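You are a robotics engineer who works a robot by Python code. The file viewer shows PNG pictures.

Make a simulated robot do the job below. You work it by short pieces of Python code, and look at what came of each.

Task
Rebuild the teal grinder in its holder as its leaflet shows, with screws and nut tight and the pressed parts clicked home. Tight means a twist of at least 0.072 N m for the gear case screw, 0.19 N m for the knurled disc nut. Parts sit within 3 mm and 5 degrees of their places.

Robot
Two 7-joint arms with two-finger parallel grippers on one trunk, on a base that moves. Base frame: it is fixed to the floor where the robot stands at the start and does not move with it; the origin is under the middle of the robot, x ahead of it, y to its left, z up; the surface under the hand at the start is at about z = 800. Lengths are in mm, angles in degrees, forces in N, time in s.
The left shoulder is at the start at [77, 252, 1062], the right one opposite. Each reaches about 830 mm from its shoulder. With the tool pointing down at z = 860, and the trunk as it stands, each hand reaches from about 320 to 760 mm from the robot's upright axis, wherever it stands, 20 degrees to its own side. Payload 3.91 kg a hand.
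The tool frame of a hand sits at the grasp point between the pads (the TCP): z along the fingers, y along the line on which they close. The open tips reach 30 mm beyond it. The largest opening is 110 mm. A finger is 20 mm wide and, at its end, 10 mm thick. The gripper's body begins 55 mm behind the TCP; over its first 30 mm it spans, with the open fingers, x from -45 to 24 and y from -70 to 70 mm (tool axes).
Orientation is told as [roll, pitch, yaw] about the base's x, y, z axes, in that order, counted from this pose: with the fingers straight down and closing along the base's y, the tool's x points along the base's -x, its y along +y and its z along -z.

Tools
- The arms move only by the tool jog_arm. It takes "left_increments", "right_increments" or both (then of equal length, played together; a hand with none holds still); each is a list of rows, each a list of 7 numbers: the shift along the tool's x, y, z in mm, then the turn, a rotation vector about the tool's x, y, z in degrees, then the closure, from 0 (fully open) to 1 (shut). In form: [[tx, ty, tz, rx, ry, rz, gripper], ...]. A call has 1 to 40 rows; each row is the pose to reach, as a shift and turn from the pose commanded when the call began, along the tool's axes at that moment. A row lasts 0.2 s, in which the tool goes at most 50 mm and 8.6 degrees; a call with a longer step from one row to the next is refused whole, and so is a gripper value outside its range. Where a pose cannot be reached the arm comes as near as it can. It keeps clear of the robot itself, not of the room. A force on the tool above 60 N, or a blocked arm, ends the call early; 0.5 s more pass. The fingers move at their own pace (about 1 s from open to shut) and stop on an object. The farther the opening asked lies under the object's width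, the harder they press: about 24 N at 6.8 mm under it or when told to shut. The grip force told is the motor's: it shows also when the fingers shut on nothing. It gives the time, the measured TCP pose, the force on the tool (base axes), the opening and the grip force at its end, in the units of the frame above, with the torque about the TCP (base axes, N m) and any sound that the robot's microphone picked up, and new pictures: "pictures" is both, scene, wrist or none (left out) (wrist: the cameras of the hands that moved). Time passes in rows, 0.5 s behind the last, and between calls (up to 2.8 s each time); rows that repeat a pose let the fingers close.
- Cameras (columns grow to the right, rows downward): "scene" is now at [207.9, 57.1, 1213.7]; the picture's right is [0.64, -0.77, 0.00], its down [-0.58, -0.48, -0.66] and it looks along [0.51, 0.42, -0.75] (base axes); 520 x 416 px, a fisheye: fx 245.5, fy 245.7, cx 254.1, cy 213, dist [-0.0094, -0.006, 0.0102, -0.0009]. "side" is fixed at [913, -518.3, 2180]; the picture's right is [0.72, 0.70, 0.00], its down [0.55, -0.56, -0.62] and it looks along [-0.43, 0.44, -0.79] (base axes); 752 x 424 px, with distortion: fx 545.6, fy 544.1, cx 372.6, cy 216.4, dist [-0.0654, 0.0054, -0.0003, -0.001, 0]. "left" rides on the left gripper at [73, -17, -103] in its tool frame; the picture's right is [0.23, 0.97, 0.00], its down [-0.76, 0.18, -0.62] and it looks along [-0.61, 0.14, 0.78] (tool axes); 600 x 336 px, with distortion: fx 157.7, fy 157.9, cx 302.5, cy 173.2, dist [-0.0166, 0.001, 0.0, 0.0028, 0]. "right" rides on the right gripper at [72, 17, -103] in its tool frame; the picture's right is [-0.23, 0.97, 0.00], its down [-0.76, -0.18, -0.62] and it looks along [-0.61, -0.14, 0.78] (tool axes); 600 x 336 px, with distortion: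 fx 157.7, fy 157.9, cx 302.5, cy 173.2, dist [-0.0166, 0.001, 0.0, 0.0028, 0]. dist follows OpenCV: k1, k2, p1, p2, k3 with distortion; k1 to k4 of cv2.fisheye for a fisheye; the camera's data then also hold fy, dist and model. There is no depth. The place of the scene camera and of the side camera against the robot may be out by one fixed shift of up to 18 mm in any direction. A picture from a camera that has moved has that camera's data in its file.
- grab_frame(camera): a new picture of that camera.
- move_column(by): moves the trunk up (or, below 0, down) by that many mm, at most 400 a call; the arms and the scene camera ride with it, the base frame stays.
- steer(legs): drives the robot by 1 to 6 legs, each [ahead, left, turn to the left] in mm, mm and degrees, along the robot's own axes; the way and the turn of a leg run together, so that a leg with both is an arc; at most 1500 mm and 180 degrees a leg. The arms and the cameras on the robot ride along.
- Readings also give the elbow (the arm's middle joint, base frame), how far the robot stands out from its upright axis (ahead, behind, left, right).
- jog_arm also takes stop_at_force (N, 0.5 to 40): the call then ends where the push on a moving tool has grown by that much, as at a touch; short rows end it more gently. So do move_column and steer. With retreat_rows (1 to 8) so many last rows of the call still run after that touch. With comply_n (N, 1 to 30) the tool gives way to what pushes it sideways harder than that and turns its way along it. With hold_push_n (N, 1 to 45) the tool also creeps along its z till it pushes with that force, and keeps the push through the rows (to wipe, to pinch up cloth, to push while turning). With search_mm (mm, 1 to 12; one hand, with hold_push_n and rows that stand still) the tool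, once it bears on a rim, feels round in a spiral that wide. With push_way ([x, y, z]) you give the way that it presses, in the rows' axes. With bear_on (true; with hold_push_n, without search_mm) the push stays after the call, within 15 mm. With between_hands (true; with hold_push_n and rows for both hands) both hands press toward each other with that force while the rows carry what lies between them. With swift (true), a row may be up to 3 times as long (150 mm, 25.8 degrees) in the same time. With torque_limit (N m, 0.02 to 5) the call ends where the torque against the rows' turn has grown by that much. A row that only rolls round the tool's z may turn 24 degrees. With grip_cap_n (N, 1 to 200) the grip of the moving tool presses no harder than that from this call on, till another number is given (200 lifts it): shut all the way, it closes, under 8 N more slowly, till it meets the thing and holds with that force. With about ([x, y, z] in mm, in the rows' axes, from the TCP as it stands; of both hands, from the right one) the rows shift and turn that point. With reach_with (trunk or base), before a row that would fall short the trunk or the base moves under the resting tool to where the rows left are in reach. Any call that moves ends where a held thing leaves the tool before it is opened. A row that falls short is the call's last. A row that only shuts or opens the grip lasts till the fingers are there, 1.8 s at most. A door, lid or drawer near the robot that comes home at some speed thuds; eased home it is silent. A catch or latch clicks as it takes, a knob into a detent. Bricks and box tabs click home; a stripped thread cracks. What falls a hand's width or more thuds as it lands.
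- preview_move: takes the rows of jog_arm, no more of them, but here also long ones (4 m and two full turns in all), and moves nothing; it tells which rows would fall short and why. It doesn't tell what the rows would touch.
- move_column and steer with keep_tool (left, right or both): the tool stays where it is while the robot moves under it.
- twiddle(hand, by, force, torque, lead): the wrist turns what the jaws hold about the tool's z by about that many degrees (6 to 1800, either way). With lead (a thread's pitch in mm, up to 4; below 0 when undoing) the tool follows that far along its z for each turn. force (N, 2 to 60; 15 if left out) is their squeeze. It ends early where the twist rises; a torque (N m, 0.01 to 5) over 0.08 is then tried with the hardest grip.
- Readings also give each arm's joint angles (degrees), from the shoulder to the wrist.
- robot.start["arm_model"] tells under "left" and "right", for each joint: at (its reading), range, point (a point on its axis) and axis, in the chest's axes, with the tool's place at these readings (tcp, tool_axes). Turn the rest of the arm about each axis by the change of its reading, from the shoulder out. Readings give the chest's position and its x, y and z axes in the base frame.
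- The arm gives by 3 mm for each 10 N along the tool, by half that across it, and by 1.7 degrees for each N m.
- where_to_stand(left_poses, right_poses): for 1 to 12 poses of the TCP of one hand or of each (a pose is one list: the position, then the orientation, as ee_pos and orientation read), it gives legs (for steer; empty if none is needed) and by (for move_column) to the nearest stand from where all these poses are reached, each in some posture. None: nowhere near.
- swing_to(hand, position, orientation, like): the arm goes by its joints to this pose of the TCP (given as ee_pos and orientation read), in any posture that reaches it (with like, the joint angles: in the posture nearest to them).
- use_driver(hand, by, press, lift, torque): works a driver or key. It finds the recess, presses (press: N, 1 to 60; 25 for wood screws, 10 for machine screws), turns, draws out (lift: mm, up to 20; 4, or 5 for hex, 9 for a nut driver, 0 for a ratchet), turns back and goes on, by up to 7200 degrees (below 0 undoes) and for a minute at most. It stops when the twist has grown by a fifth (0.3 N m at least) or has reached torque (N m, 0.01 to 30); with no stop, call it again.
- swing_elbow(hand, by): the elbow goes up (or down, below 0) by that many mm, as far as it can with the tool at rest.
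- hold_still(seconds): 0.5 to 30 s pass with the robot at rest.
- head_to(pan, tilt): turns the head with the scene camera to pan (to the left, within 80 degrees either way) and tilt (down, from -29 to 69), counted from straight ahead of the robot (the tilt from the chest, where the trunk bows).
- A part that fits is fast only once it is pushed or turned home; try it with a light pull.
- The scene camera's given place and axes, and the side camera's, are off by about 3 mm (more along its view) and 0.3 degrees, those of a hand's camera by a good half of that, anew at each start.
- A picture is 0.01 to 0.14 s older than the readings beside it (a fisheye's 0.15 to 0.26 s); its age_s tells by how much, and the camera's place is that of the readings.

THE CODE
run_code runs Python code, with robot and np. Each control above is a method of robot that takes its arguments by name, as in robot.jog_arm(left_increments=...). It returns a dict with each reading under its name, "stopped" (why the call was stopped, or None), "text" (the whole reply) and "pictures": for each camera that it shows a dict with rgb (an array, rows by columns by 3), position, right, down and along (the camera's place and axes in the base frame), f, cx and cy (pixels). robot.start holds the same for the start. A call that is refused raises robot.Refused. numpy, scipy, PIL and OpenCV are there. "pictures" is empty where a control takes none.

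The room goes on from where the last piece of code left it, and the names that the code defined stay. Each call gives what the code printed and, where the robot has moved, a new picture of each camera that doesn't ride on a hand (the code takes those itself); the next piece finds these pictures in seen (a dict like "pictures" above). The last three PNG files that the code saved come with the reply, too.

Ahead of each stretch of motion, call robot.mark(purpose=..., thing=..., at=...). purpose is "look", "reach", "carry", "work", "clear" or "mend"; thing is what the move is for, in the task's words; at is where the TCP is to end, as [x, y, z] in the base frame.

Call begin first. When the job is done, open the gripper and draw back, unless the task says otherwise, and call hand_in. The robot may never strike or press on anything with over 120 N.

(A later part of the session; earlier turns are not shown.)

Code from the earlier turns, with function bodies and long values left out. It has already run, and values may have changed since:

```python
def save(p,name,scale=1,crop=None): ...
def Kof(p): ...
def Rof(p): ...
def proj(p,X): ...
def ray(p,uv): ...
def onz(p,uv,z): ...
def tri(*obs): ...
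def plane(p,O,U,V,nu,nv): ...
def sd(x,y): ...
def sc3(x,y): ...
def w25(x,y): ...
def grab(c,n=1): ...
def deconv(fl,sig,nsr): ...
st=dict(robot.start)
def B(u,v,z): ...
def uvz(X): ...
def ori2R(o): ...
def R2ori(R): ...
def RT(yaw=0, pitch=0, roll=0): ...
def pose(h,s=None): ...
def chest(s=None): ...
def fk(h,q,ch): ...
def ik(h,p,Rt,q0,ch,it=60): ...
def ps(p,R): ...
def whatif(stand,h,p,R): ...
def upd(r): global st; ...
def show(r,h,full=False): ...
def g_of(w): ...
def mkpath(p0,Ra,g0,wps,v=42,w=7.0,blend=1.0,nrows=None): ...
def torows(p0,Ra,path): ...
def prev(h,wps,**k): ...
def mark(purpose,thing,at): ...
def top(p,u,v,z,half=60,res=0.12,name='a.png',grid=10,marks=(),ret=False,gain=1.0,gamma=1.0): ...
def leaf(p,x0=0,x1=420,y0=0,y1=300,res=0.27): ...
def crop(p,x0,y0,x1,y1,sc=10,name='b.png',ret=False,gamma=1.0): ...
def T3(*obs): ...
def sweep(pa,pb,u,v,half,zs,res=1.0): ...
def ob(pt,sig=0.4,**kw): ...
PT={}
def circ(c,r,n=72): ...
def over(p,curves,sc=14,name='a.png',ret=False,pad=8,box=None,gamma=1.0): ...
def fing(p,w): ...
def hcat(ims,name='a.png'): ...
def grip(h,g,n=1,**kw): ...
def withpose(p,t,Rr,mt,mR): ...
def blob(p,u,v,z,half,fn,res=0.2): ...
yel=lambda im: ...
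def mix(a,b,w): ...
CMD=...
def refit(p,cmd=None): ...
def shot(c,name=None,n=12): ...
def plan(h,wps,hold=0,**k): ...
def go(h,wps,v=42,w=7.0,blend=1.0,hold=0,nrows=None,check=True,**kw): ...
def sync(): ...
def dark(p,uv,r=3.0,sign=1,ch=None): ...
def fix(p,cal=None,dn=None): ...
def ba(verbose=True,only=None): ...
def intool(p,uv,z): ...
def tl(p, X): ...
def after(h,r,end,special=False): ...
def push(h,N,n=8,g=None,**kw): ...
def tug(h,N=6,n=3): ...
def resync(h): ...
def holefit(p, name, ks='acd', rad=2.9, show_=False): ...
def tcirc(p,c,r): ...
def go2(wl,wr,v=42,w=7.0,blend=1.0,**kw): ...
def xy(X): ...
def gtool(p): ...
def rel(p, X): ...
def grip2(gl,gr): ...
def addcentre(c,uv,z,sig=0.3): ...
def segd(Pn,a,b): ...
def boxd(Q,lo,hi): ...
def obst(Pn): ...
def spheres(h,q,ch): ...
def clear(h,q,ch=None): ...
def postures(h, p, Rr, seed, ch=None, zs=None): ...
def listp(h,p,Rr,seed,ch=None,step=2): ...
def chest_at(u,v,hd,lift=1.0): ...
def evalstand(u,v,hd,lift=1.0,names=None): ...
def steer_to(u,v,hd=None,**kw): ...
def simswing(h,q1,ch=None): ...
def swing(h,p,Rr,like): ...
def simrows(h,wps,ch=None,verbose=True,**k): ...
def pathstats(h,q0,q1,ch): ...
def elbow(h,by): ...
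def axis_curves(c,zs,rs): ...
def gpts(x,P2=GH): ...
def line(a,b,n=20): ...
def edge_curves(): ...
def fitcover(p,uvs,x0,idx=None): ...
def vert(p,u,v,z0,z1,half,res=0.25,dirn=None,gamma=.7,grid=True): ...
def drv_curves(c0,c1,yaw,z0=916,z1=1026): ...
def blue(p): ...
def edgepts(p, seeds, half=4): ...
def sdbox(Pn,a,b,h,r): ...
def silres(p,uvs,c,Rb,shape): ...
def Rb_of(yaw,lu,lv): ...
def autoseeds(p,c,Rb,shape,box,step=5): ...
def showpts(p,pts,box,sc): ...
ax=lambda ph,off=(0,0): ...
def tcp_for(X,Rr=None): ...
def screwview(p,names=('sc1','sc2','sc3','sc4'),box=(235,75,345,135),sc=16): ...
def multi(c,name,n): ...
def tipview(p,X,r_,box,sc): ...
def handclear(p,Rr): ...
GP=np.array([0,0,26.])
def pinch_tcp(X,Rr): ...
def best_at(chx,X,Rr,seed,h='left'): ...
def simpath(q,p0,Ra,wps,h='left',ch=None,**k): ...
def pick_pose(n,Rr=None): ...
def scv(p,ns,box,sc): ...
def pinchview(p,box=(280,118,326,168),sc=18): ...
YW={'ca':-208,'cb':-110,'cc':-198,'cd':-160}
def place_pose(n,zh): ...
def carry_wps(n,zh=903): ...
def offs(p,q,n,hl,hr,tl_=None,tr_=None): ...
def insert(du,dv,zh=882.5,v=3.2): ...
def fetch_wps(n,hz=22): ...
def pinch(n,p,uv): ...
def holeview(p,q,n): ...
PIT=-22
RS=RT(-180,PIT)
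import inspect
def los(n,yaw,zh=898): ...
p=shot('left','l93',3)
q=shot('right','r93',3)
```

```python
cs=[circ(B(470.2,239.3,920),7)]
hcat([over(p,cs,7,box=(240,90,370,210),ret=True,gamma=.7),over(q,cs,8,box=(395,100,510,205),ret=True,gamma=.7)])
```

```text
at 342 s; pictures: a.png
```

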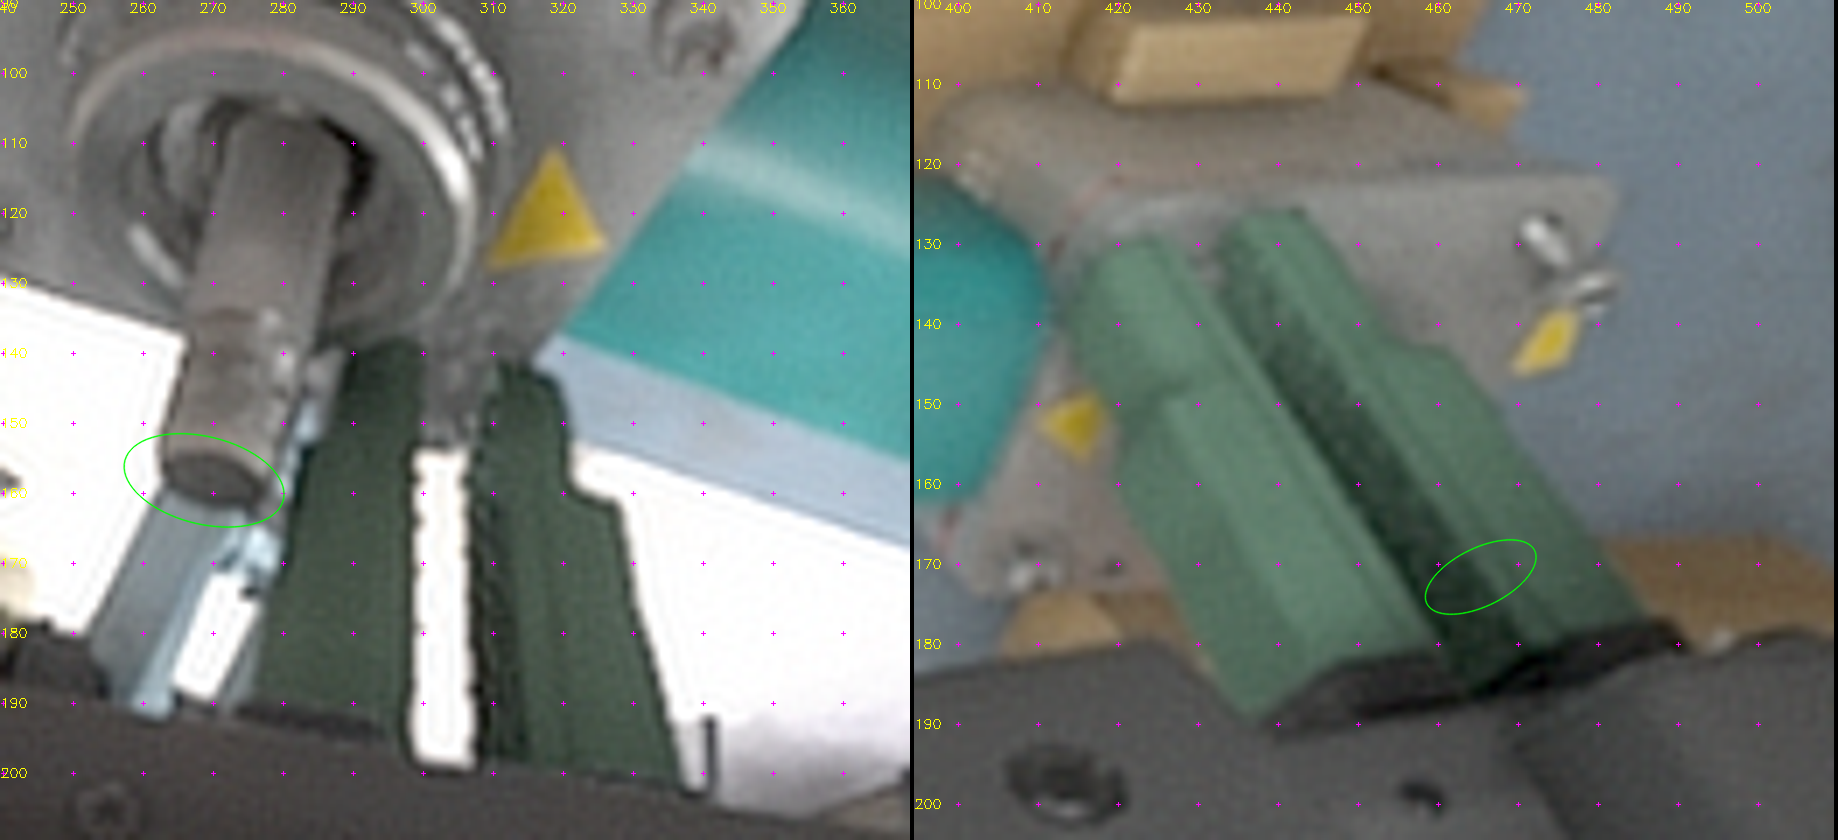

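```python
def fetch1(yp,hz=22):
    global RS
    RS=RT(yp,PIT)
    p0,Rc=CMD['left']; t=pick_pose('sc1')+B(0,0.7,0)
    return [(p0+[0,0,25],Rc,g_of(13)),(xy(p0)+[0,0,975],Rc,g_of(16)),(B(600,228,980),RT((-170+yp)/2,PIT),g_of(18)),(B(684,245,960),RS,g_of(18)),(t+B(6,0,65),RS,g_of(18)),(t+[0,0,hz],RS,g_of(18))]
for yp in(-180,-190,-198,-205):
    w=fetch1(yp,0); s=simpath(st['left_joint angles'],*CMD['left'],w)
    print(yp,handclear(*w[-1][:2]),np.round(s[0]),s[1],s[2:])
for yb in(-90,-100,-110,-120,-130,-200,-220):
    YW['cb']=yb; print(yb,handclear(*place_pose('cb',880)),handclear(*place_pose('cb',950)),los('cb',yb))
```

```text
-180 (47, 'block', 'body') [  97.   27. -117.   69.  115.  -72. -128.] (24, 'blue', 'fore', (np.float64(680.0), np.float64(287.0), np.float64(848.0))) (np.float64(0.1), 1176)
-190 (44, 'block', 'body') [  97.   25. -117.   68.  113.  -75. -136.] (25, 'blue', 'fore', (np.float64(680.0), np.float64(286.0), np.float64(848.0))) (np.float64(0.1), 1175)
-198 (41, 'block', 'body') [  97.   24. -117.   67.  111.  -77. -142.] (26, 'blue', 'fore', (np.float64(680.0), np.float64(284.0), np.float64(848.0))) (np.float64(0.1), 1175)
-205 (39, 'block', 'body') [  97.   23. -117.   67.  110.  -78. -147.] (27, 'blue', 'fore', (np.float64(679.0), np.float64(283.0), np.float64(848.0))) (np.float64(0.1), 1175)
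-90 (11, 'orange', 'body') (38, 'orange', 'body') 22.3
-100 (5, 'orange', 'body') (37, 'orange', 'body') 22.3
-110 (5, 'orange', 'body') (26, 'blue', 'cam') 22.3
-120 (-1, 'blue', 'cam') (8, 'blue', 'cam') 22.3
-130 (-19, 'blue', 'cam') (-2, 'blue', 'cam') 22.3
-200 (4, 'orange', 'body') (37, 'orange', 'body') 22.3
-220 (18, 'orange', 'body') (42, 'orange', 'body') 22.3
at 342 s; pictures: none, as the robot has not moved
```

```python
w=fetch1(-190,0); s1=simpath(st['left_joint angles'],*CMD['left'],w); q1=s1[0]; Pk=w[-1]
sv=CMD['left']
def carry_b(p0,yb,zh=898):
    YW['cb']=yb; t,Rr=place_pose('cb',zh)
    return [(p0+[0,0,30],RS,1.0),(p0+B(8,0,75),RS,1.0),(B(680,240,972),RS,1.0),(B(600,218,985),RT((-190+yb)/2,PIT),1.0),(B(510,225,985),Rr,1.0),(xy(t)+[0,0,968],Rr,1.0),(t,Rr,1.0)]
for yb in(-60,-70,-80,-90,-210,-220,-230,-240,-250):
    w2=carry_b(Pk[0],yb,880); s=simpath(q1,Pk[0],Pk[1],w2)
    print(yb,handclear(*place_pose('cb',880)),handclear(*place_pose('cb',915)),np.round(s[0]),s[1][:3],np.round(s[1][3]),s[2:])
```

```text
-60 (25, 'orange', 'body') (35, 'orange', 'body') [ 113.   37. -135.  139.   37.  -53.   80.] (25, 'orange', 'body') [496. 278. 904.] (np.float64(0.2), 1249)
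-70 (23, 'orange', 'body') (31, 'orange', 'body') [ 114.   39. -136.  138.   39.  -47.   67.] (23, 'orange', 'body') [497. 279. 904.] (np.float64(0.2), 1253)
-80 (18, 'orange', 'body') (22, 'orange', 'body') [ 116.   40. -137.  136.   44.  -41.   53.] (18, 'orange', 'body') [499. 280. 904.] (np.float64(0.2), 1258)
-90 (11, 'orange', 'body') (16, 'orange', 'body') [ 117.   40. -138.  134.   51.  -36.   37.] (11, 'orange', 'body') [501. 280. 904.] (np.float64(0.2), 1264)
-210 (11, 'orange', 'body') (16, 'orange', 'body') [ 107.   27. -119.  109.  104.  -71. -116.] (11, 'orange', 'body') [509. 265. 904.] (np.float64(0.1), 1225)
-220 (18, 'orange', 'body') (22, 'orange', 'body') [ 107.   25. -119.  108.  103.  -74. -124.] (18, 'orange', 'body') [508. 264. 904.] (np.float64(0.1), 1225)
-230 (23, 'orange', 'body') (31, 'orange', 'body') [ 107.   23. -119.  108.  101.  -76. -130.] (23, 'orange', 'body') [507. 263. 904.] (np.float64(0.2), 1225)
-240 (25, 'orange', 'body') (35, 'orange', 'body') [ 107.   21. -119.  109.   99.  -78. -137.] (25, 'orange', 'body') [506. 262. 904.] (np.float64(0.1), 1226)
-250 (30, 'orange', 'body') (39, 'orange', 'body') [ 107.   19. -120.  110.   96.  -79. -143.] (26, 'blue', 'fore') [680. 286. 850.] (np.float64(0.1), 1227)
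at 342 s; pictures: none, as the robot has not moved
```

```python
mark('clear','gear case screw',CMD['left'][0]+[0,0,70])
grip('left',g_of(13))
wps=fetch1(-190)
mark('reach','gear case screw',pick_pose('sc1'))
r=go('left',wps)
print(clear('left',st['left_joint angles']))
p=shot('left','l94',3); q=shot('right','r94',3)
hcat([pinchview(p), over(q,[circ(PT[n],3.2) for n in('ca','cb','cc','cd')],9,box=(385,105,500,190),ret=True,gamma=.8)])
```

```text
t=343.0 stopped=None left: uvz=[450.3 209.3 904.8] rpy(bench)=[ 1.00e-01 -2.17e+01 -1.70e+02] F=[ 1.4  0.7 -0.2] T=[0.03, 0.01, 0.01] w=13.3 gf=0.0 q=[107.9, 22.9, -121.2, 115.4, 102.4, -51.7, -69.4] elbow=[ 598.   477.5 1234.1]
   | left joints allow a turn about the tool's z of: [100.0, -260.0]
t=346.1 stopped=None left: uvz=[681.6 285.  869.2] rpy(bench)=[ 1.0e-01 -2.2e+01 -1.9e+02] F=[-0.8  0.4 -0.4] T=[0.0, -0.01, 0.0] w=16.7 gf=0.1 q=[99.5, 26.2, -116.4, 69.4, 113.8, -76.3, -134.6] elbow=[ 596.3  500.2 1189.2]
   | left joints allow a turn about the tool's z of: [40.0, -310.0]
    err [ 1.4 -0.7 -0.7] [-0.09 -0.01  0.04] 12 rows
[(39, 'blue', 'fore'), (50, 'wall', 'cam')]
at 346 s; pictures: scene, side, a.png
```

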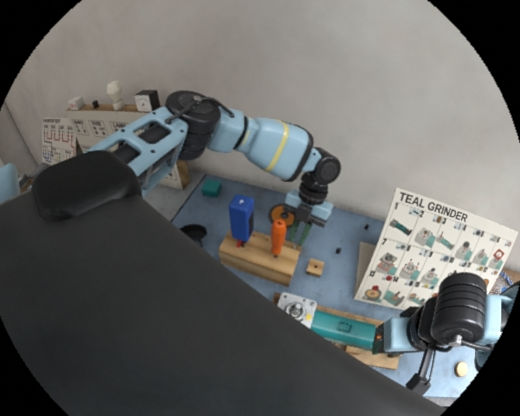

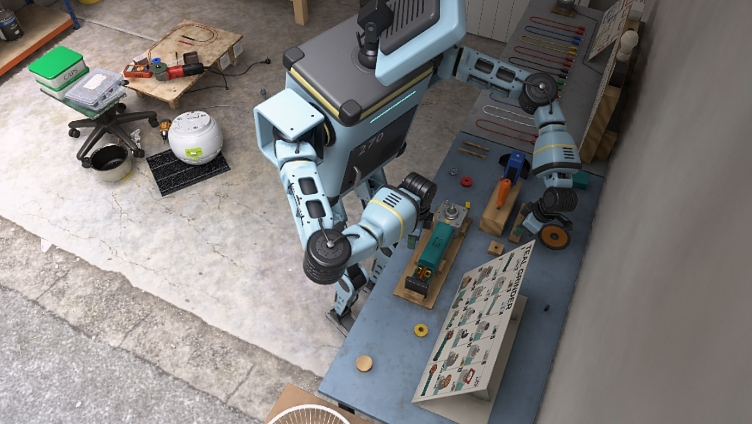

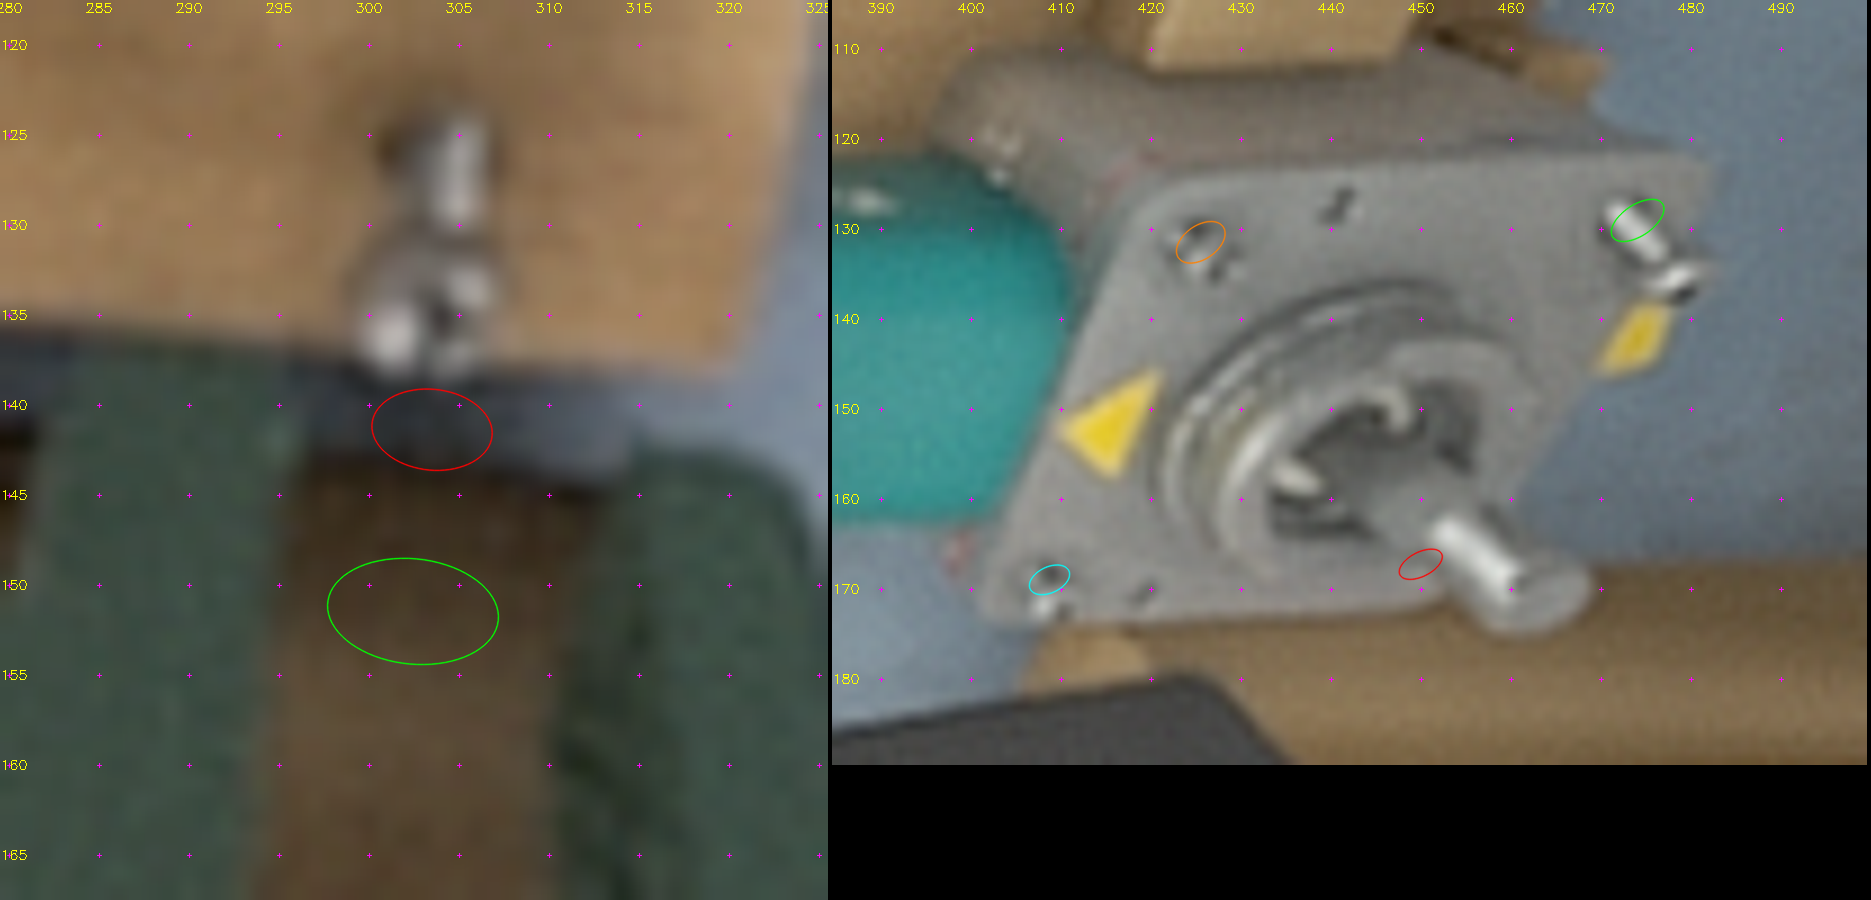

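```python
r=pinch('sc1',p,(303.5,135.2))
p=shot('left','l95',3)
hcat([pinchview(p)])
YW['cb']=-232
def carry_b(p0,yb,zh=898):
    YW['cb']=yb; t,Rr=place_pose('cb',zh)
    return [(p0+[0,0,30],RS,1.0),(p0+B(8,0,75),RS,1.0),(B(676,240,970),RT(-200,PIT),1.0),(B(598,222,985),RT(-220,PIT),1.0),(xy(t)+B(0,-8,975),Rr,1.0),(t+[0,0,15],Rr,1.0),(t,Rr,1.0)]
wps=carry_b(CMD['left'][0],-232); print(simpath(st['left_joint angles'],*CMD['left'],wps))
```

```text
head by picture [670.  287.5 825.7] offset [-1.5  0.7]
t=347.1 stopped=None left: uvz=[679.  285.6 847.7] rpy(bench)=[ 1.00e-01 -2.21e+01 -1.90e+02] F=[-0.8  0.6 -0.2] T=[-0.02, -0.01, -0.01] w=16.7 gf=0.1 q=[96.8, 25.3, -116.1, 67.0, 112.9, -75.1, -135.7] elbow=[ 596.2  491.5 1173.9]
   | left joints allow a turn about the tool's z of: [40.0, -320.0]
    err [-0.4 -0.5 -0.2] [-0.11  0.08  0.04] 4 rows
[(24, 'blue', 'fore'), (44, 'block', 'body')]
(array([ 108.0972177 ,   22.79366113, -117.79736262,  109.49005809,
        102.06575232,  -77.9035315 , -131.6621664 ]), (25, 'blue', 'fore', (np.float64(679.0), np.float64(286.0), np.float64(850.0))), np.float64(0.1), 1235)
at 347 s; pictures: scene, side, a.png
```

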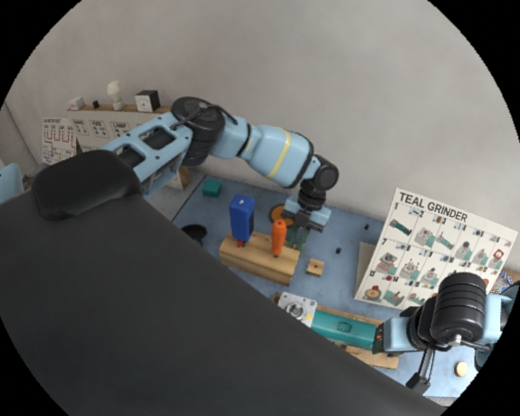

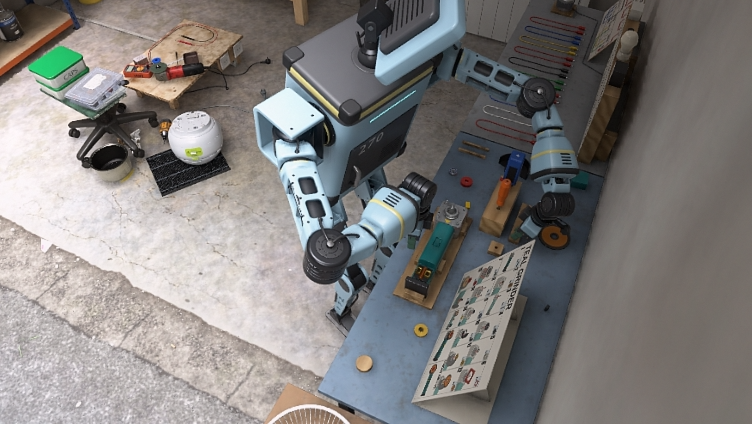

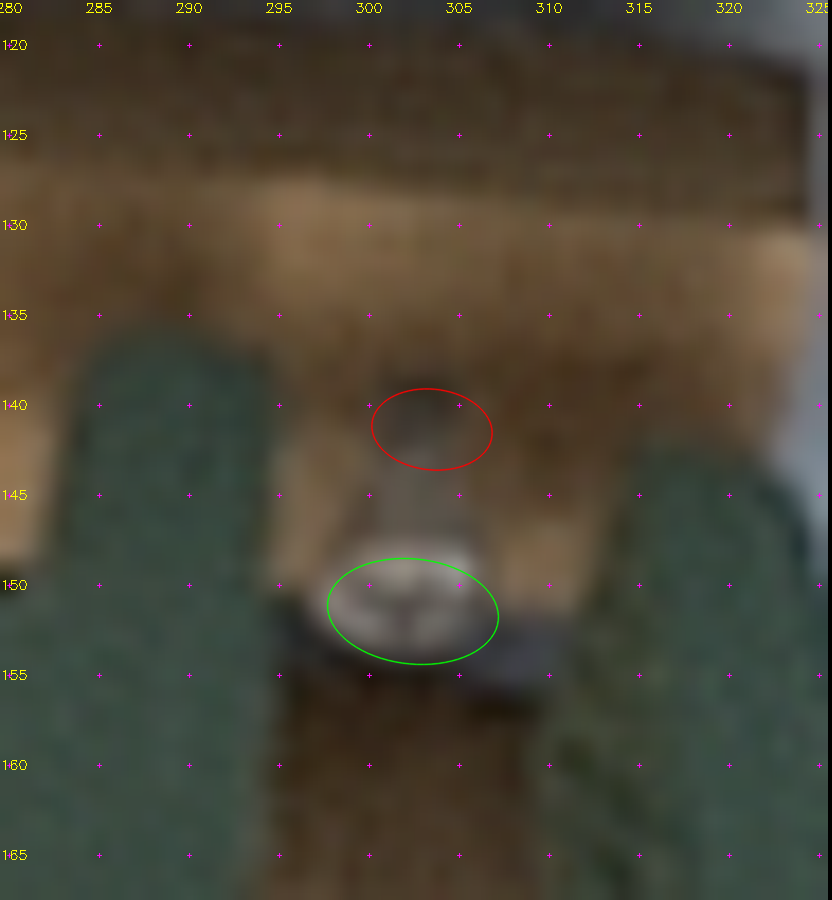

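```python
print(list(obst(np.array([B(680,154,1053)])).items()))
r=grip('left',1.0)
assert 6.5<st['left_opening']<9 if 'left_opening' in st else True
wps=carry_b(CMD['left'][0],-232,899)
mark('carry','gear case screw',place_pose('cb',880)[0])
r=go('left',wps)
p=shot('left','l96',4); q=shot('right','r96',4)
hcat(holeview(p,q,'cb'))
```

```text
[('blue', array([239.93957573])), ('orange', array([189.34453521])), ('block', array([212.06366968])), ('leaflet', array([63.06768899])), ('leafback', array([155.1289786])), ('wall', array([198.])), ('panel', array([565.04336117]))]
t=347.7 stopped=None left: uvz=[678.9 285.5 847.8] rpy(bench)=[ 1.00e-01 -2.19e+01 -1.90e+02] F=[0.5 0.2 0.6] T=[0.0, 0.0, 0.01] w=7.8 gf=23.4 q=[96.8, 25.3, -116.1, 67.0, 112.8, -75.1, -135.7] elbow=[ 596.2  491.5 1173.9]
   | left joints allow a turn about the tool's z of: [40.0, -320.0]
t=350.5 stopped=None left: uvz=[505.7 263.5 922.6] rpy(bench)=[ -0.4 -22.3 128.2] F=[ 0.6  0.4 -0.1] T=[0.03, 0.02, 0.02] w=7.7 gf=24.1 q=[108.2, 22.9, -117.6, 109.8, 102.0, -78.4, -131.2] elbow=[ 599.2  478.  1235.3]
   | left joints allow a turn about the tool's z of: [40.0, -320.0]
    err [-0.9  1.1 -0.5] [0.47 0.05 0.05] 12 rows
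at 351 s; pictures: scene, side, a.png
```

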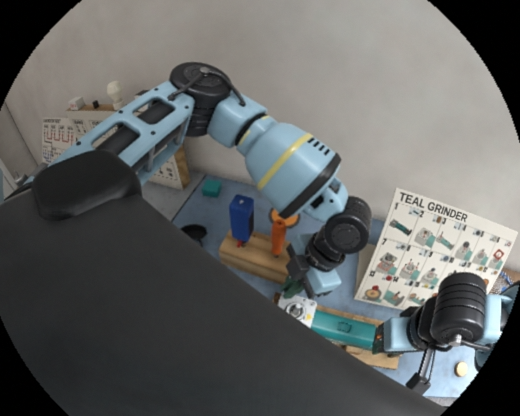

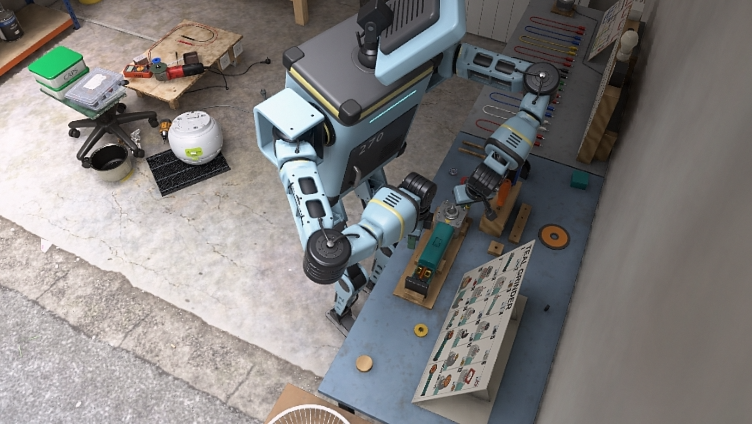

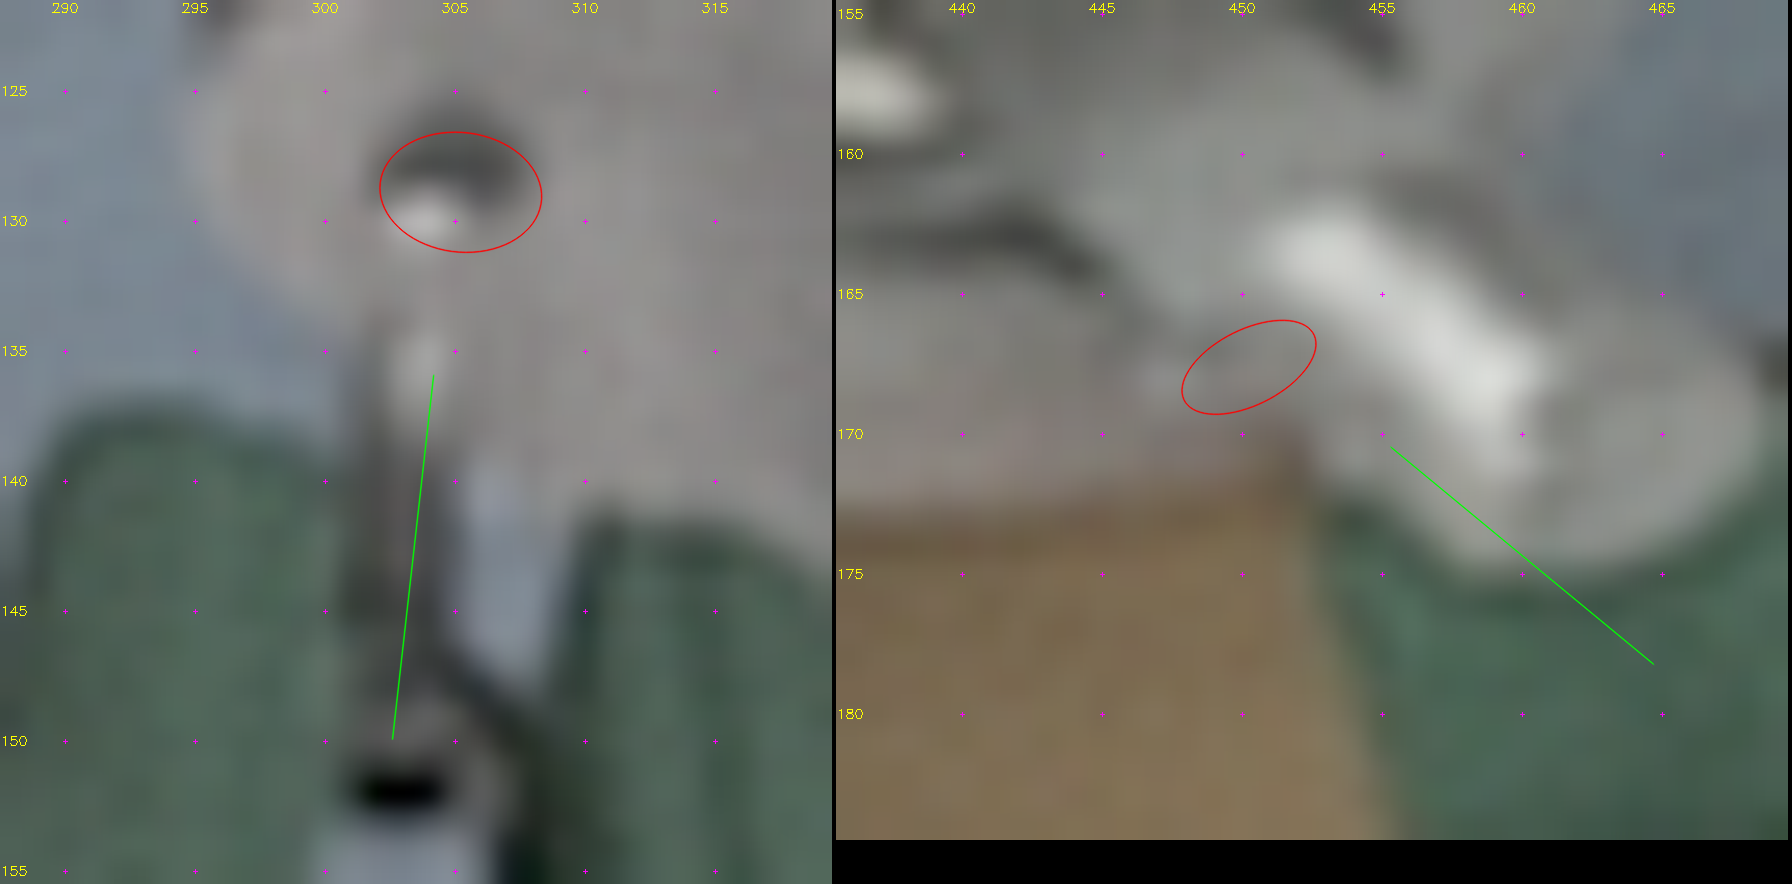

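```python
print(offs(p,q,'cb',(304.9,128.4),None,(303.7,135.3)), offs(p,q,'cb',(304.9,128.4),None))
print(uvz(tl(p,GP)[0]), uvz(CMD['left'][0]))
```

```text
{'left': array([ 0.2, -0.8])} {'left': array([ 1.2, -1. ])}
[499.8 271.2 898.9] [506.4 262.7 923. ]
at 351 s; pictures: none, as the robot has not moved
```

```python
r=insert(0.5,-0.85,zh=880.5)
p=shot('left','l97',3)
print(uvz(tl(p,GP)[0]))
hcat([holeview(p,q,'cb')[0],over(p,[circ(B(470.2,239.3,920),7)],7,box=(250,90,380,210),ret=True,gamma=.7)])
```

```text
t=352.4 stopped=None left: uvz=[507.4 261.1 905.1] rpy(bench)=[ -0.2 -22.2 128.2] F=[-0.8 -0.4 -0.6] T=[0.04, -0.02, 0.02] w=7.7 gf=24.0 q=[106.7, 21.8, -118.9, 108.0, 100.7, -76.9, -131.7] elbow=[ 598.4  474.2 1223.6]
   | left joints allow a turn about the tool's z of: [40.0, -310.0]
    err [ 0.5 -0.7  0.5] [0.12 0.05 0.11] 8 rows
[501.  268.9 880.5]
at 352 s; pictures: scene, side, a.png
```

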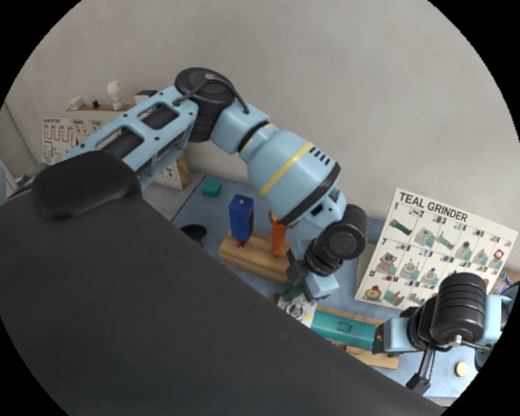

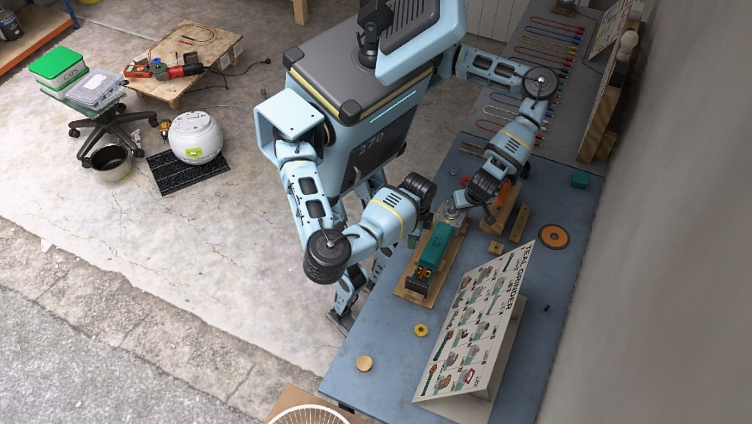

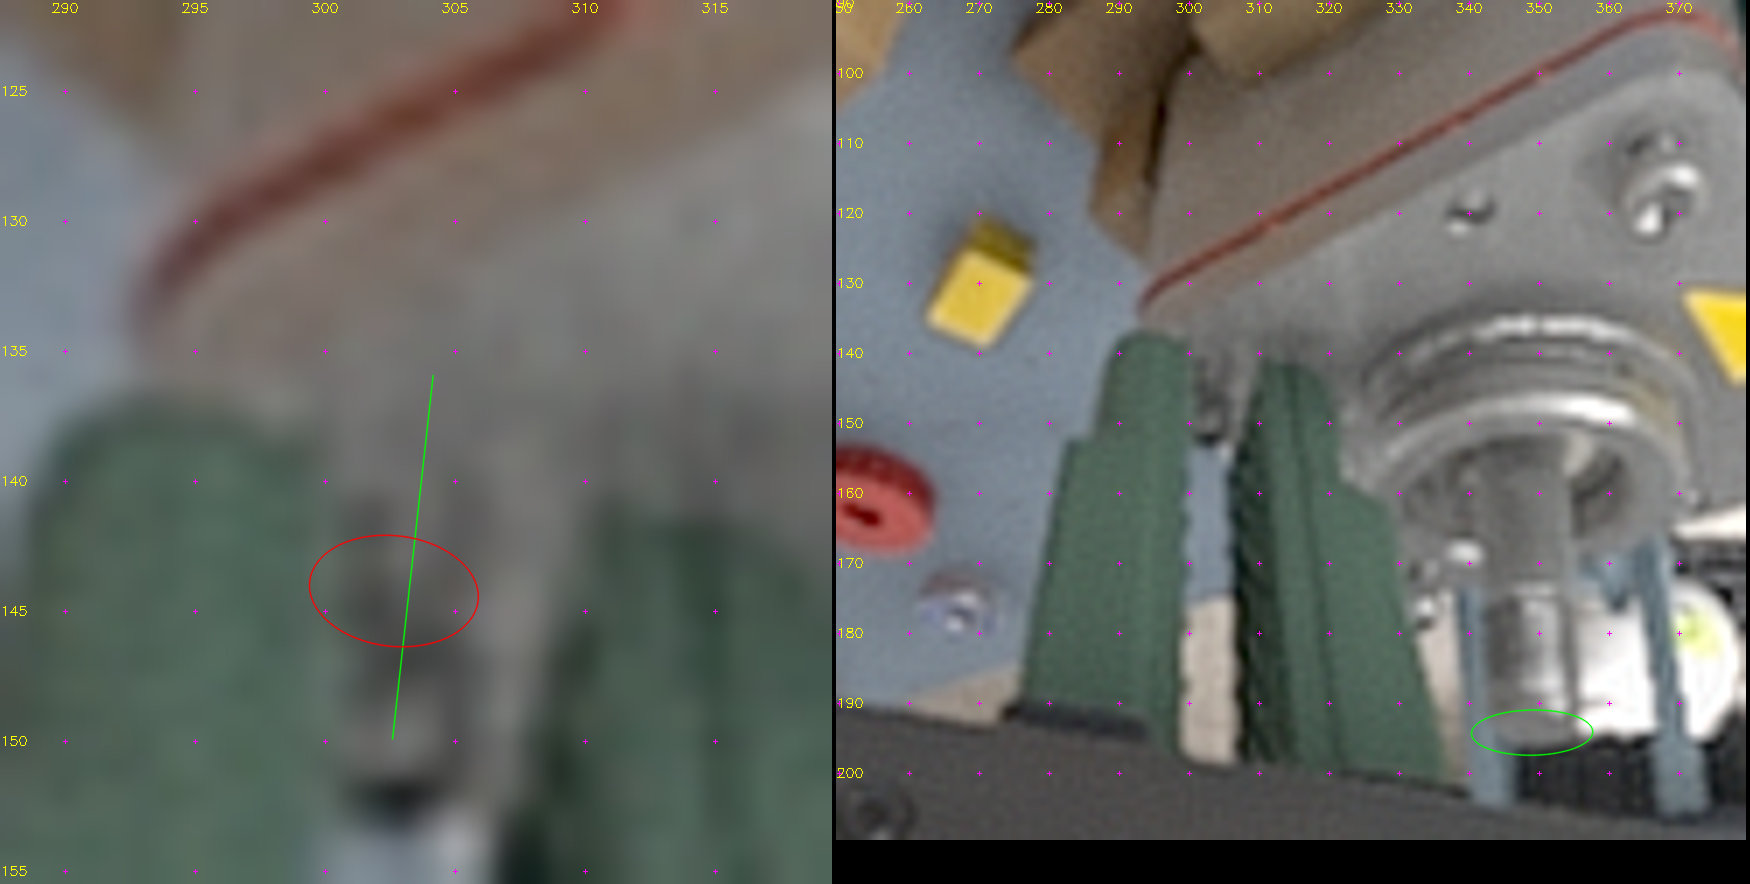

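```python
YW['ca']=-200; Ra=RT(-200,PIT); Ha=B(444.5,271.1,883.6)
p0,Rc=CMD['left']; t=pinch_tcp(Ha,Ra)
wps=[(p0+[0,0,25],Rc,g_of(13)),(p0+B(-8,0,55),Rc,g_of(16)),(xy(t)+[0,0,958],Ra,g_of(17)),(t+[0,0,14],Ra,g_of(17))]
print(los('ca',-200),handclear(t,Ra),simpath(st['left_joint angles'],p0,Rc,wps))
mark('clear','gear case screw',p0+[0,0,50])
grip('left',g_of(13))
mark('mend','gear case screw',t)
r=go('left',wps,v=36)
p=shot('left','l98',4); q=shot('right','r98',4)
hcat([over(p,[circ(PT['ca'],3.2),circ(Ha+[0,0,1.9],4.5)],20,box=(284,118,324,162),ret=True,gamma=.7),over(q,[circ(PT['ca'],3.2),circ(Ha+[0,0,1.9],4.5)],22,box=(458,115,498,155),ret=True,gamma=.7)])
```

```text
11.9 (46, 'orange', 'cam') (array([ 108.13102436,   28.40574741, -118.7290914 ,  119.91966259,
        102.59518561,  -66.1923783 ,  -97.7299837 ]), (24, 'orange', 'body', (np.float64(507.0), np.float64(262.0), np.float64(906.0))), np.float64(0.1), 1232)
t=353.0 stopped=None left: uvz=[507.5 261.2 905.3] rpy(bench)=[ -0.4 -22.1 128.3] F=[-0.4 -0.2  0.7] T=[0.0, -0.01, 0.0] w=13.1 gf=0.1 q=[106.7, 21.9, -118.9, 108.0, 100.7, -76.9, -131.7] elbow=[ 598.4  474.2 1223.6]
   | left joints allow a turn about the tool's z of: [40.0, -310.0]
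t=355.5 stopped=None left: uvz=[453.5 268.2 920.4] rpy(bench)=[-1.000e-01 -2.200e+01  1.599e+02] F=[-0.   0.9 -0.1] T=[-0.03, 0.01, 0.03] w=16.0 gf=0.1 q=[108.0, 28.0, -119.1, 119.6, 102.7, -65.9, -97.9] elbow=[ 601.9  509.1 1233.2]
   | left joints allow a turn about the tool's z of: [70.0, -290.0]
    err [-0.1  0.4 -1.3] [ 0.09 -0.   -0.14] 10 rows
at 355 s; pictures: scene, side, a.png
```

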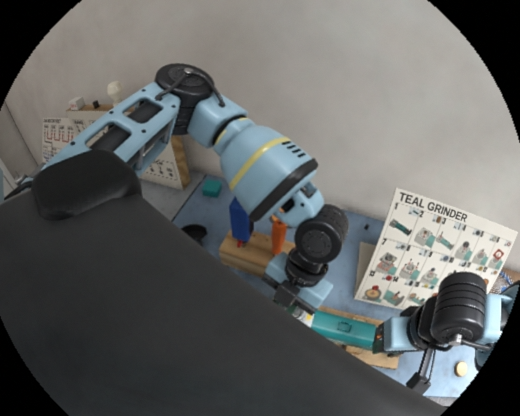

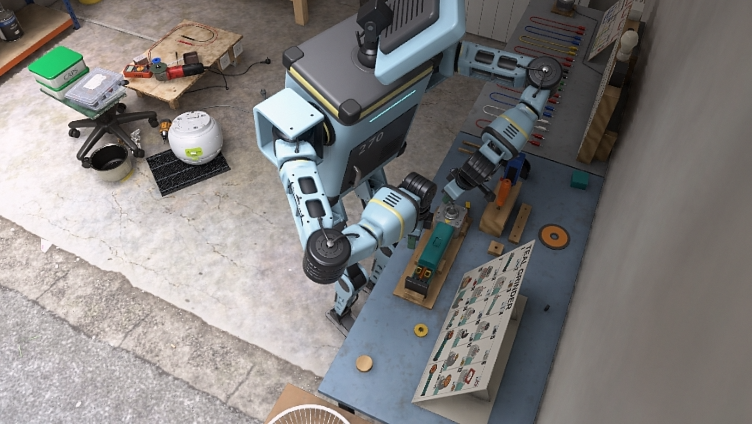

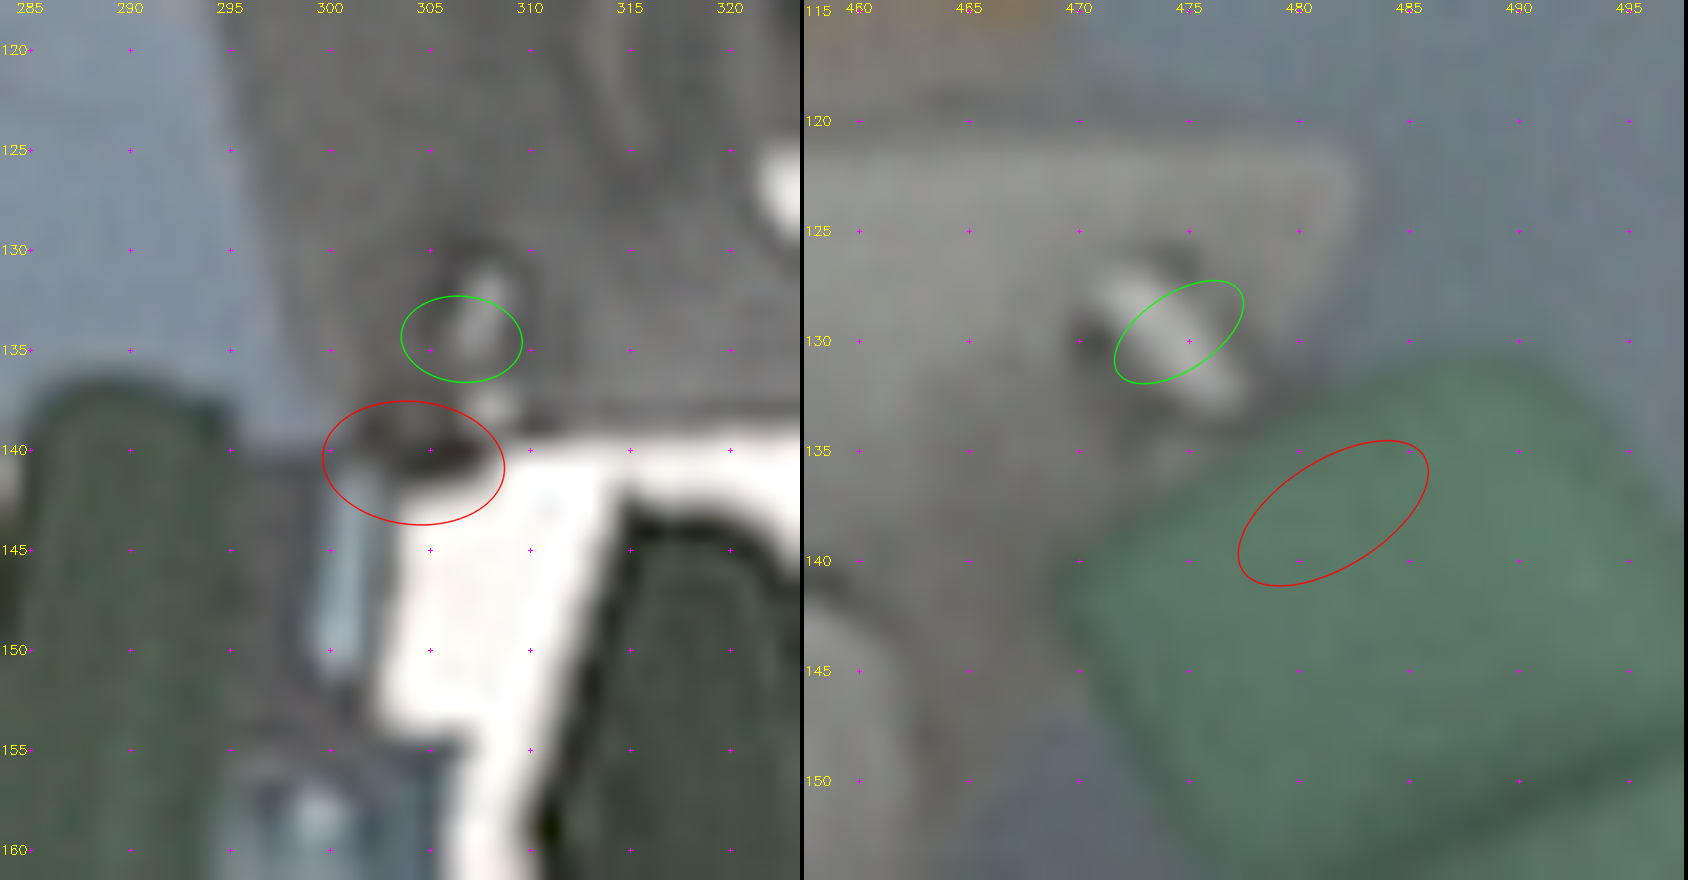

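```python
for dz in(0,1.3):
    hh=onz(p,(307.4,132.4),872.2-dz); hd=onz(p,(305.3,138.8),885.5-dz)
    print(dz,uvz(hh),uvz(hd),uvz(hd-hh),'GP',uvz(tl(p,GP)[0]))
print(uvz(CMD['left'][0]+CMD['left'][1]@GP))
```

```text
0 [442.2 269.1 872.2] [447.2 269.6 885.5] [ 5.   0.6 13.3] GP [444.5 271.7 897. ]
1.3 [440.9 269.3 870.9] [445.7 269.9 884.2] [ 4.9  0.6 13.3] GP [444.5 271.7 897. ]
[444.5 271.2 897.2]
at 355 s; pictures: none, as the robot has not moved
```

```python
pc,Rc=CMD['left']
r=go('left',[(pc+B(1.0,-1.6,-14.4),Rc,g_of(16))],v=6,stop_at_force=3)
p=shot('left','l99',4)
c=tl(p,GP)[0]; print(uvz(c))
hcat([over(p,[circ(PT['ca'],3.2),circ(c+[0,0,1.9],4.5)],20,box=(284,122,324,166),ret=True,gamma=.7)])
```

```text
t=356.9 stopped=None left: uvz=[454.1 267.  909.4] rpy(bench)=[-1.000e-01 -2.180e+01  1.599e+02] F=[ 0.3  0.9 -0.4] T=[-0.02, 0.04, 0.02] w=16.0 gf=0.0 q=[106.4, 27.3, -119.6, 118.1, 101.4, -65.3, -98.3] elbow=[ 599.   504.9 1226.1]
   | left joints allow a turn about the tool's z of: [70.0, -280.0]
    err [-0.5  0.7  2.5] [ 0.06 -0.2  -0.1 ] 5 rows
[445.6 269.7 884.3]
at 357 s; pictures: scene, side, a.png
```

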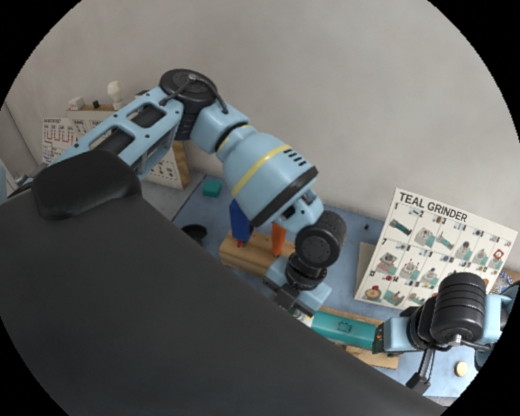

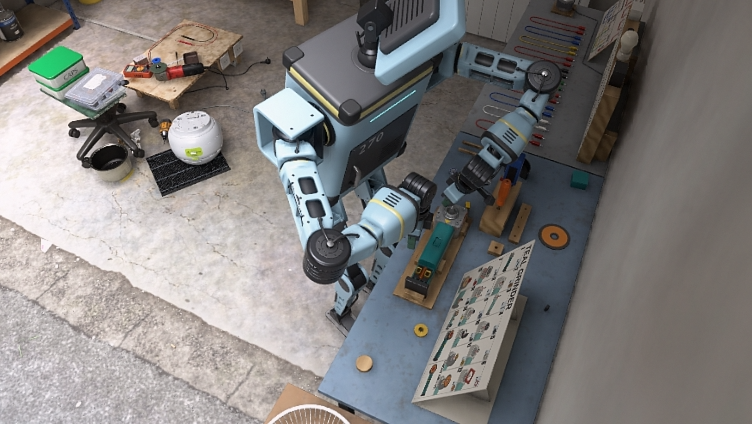

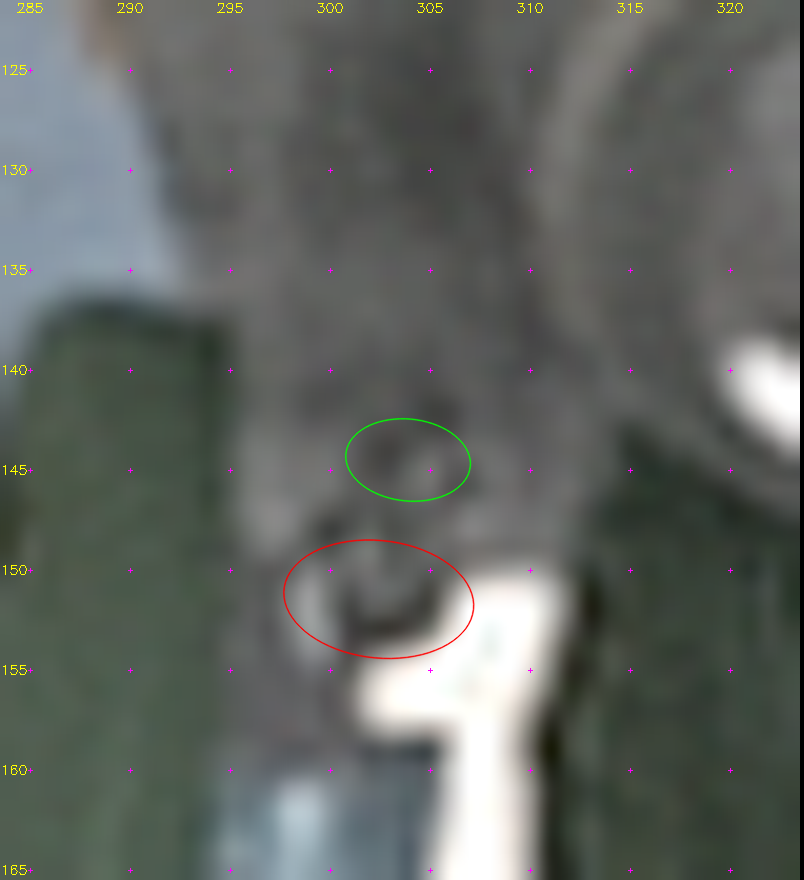

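```python
pc,Rc=CMD['left']; d=B(-4.9,-0.6,0); yv=Rc[:,1]; dl=(d@yv)*yv
r=go('left',[(pc+dl,Rc,1.0)],v=3,hold=4,grip_cap_n=8)
r=go('left',[(pc+d+[0,0,0.3],Rc,1.0),(pc+d-[0,0,3.2],Rc,1.0)],v=1.5,stop_at_force=3,blend=0)
p=shot('left','l100',4); q=shot('right','r100',3)
c=tl(p,GP)[0]; print(uvz(c))
hcat([over(p,[circ(PT['ca'],3.2),circ(c+[0,0,1.9],4.5)],20,box=(284,122,324,166),ret=True,gamma=.7),over(q,[circ(PT['ca'],3.2)],22,box=(458,115,498,155),ret=True,gamma=.7)])
```

```text
t=358.2 stopped=None left: uvz=[454.7 265.  907.2] rpy(bench)=[-1.000e-01 -2.180e+01  1.599e+02] F=[ 0.3 -0.7  0.3] T=[-0.02, -0.01, -0.02] w=8.4 gf=8.9 q=[106.2, 26.9, -119.5, 117.7, 101.4, -65.3, -98.1] elbow=[ 598.6  504.1 1224.5]
   | left joints allow a turn about the tool's z of: [70.0, -280.0]
    err [ 1.   0.6 -0.5] [ 0.04 -0.14 -0.07] 6 rows
t=360.1 stopped=stopped in row 7 (left hand): the force on the tool changed by as much as was asked; the commanded pose now lies on the row's line, as far along as the tool got left: uvz=[449.7 264.8 908.5] rpy(bench)=[-1.000e-01 -2.180e+01  1.599e+02] F=[0.4 0.2 0.1] T=[0.01, 0.01, 0.04] w=8.4 gf=9.2 q=[106.2, 27.0, -119.5, 118.7, 100.9, -65.1, -97.2] elbow=[ 599.7  503.1 1225.5]
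   | left joints allow a turn about the tool's z of: [70.0, -280.0]
   | stopped in row 7 (left hand): the force on the tool changed by as much as was asked; the commanded pose now lies on the row's line, as far along as the tool got
    err [ 0.2 -1.1  4. ] [ 0.04 -0.14 -0.07] 8 rows
[440.5 268.6 884.4]
at 360 s; pictures: scene, side, a.png
```

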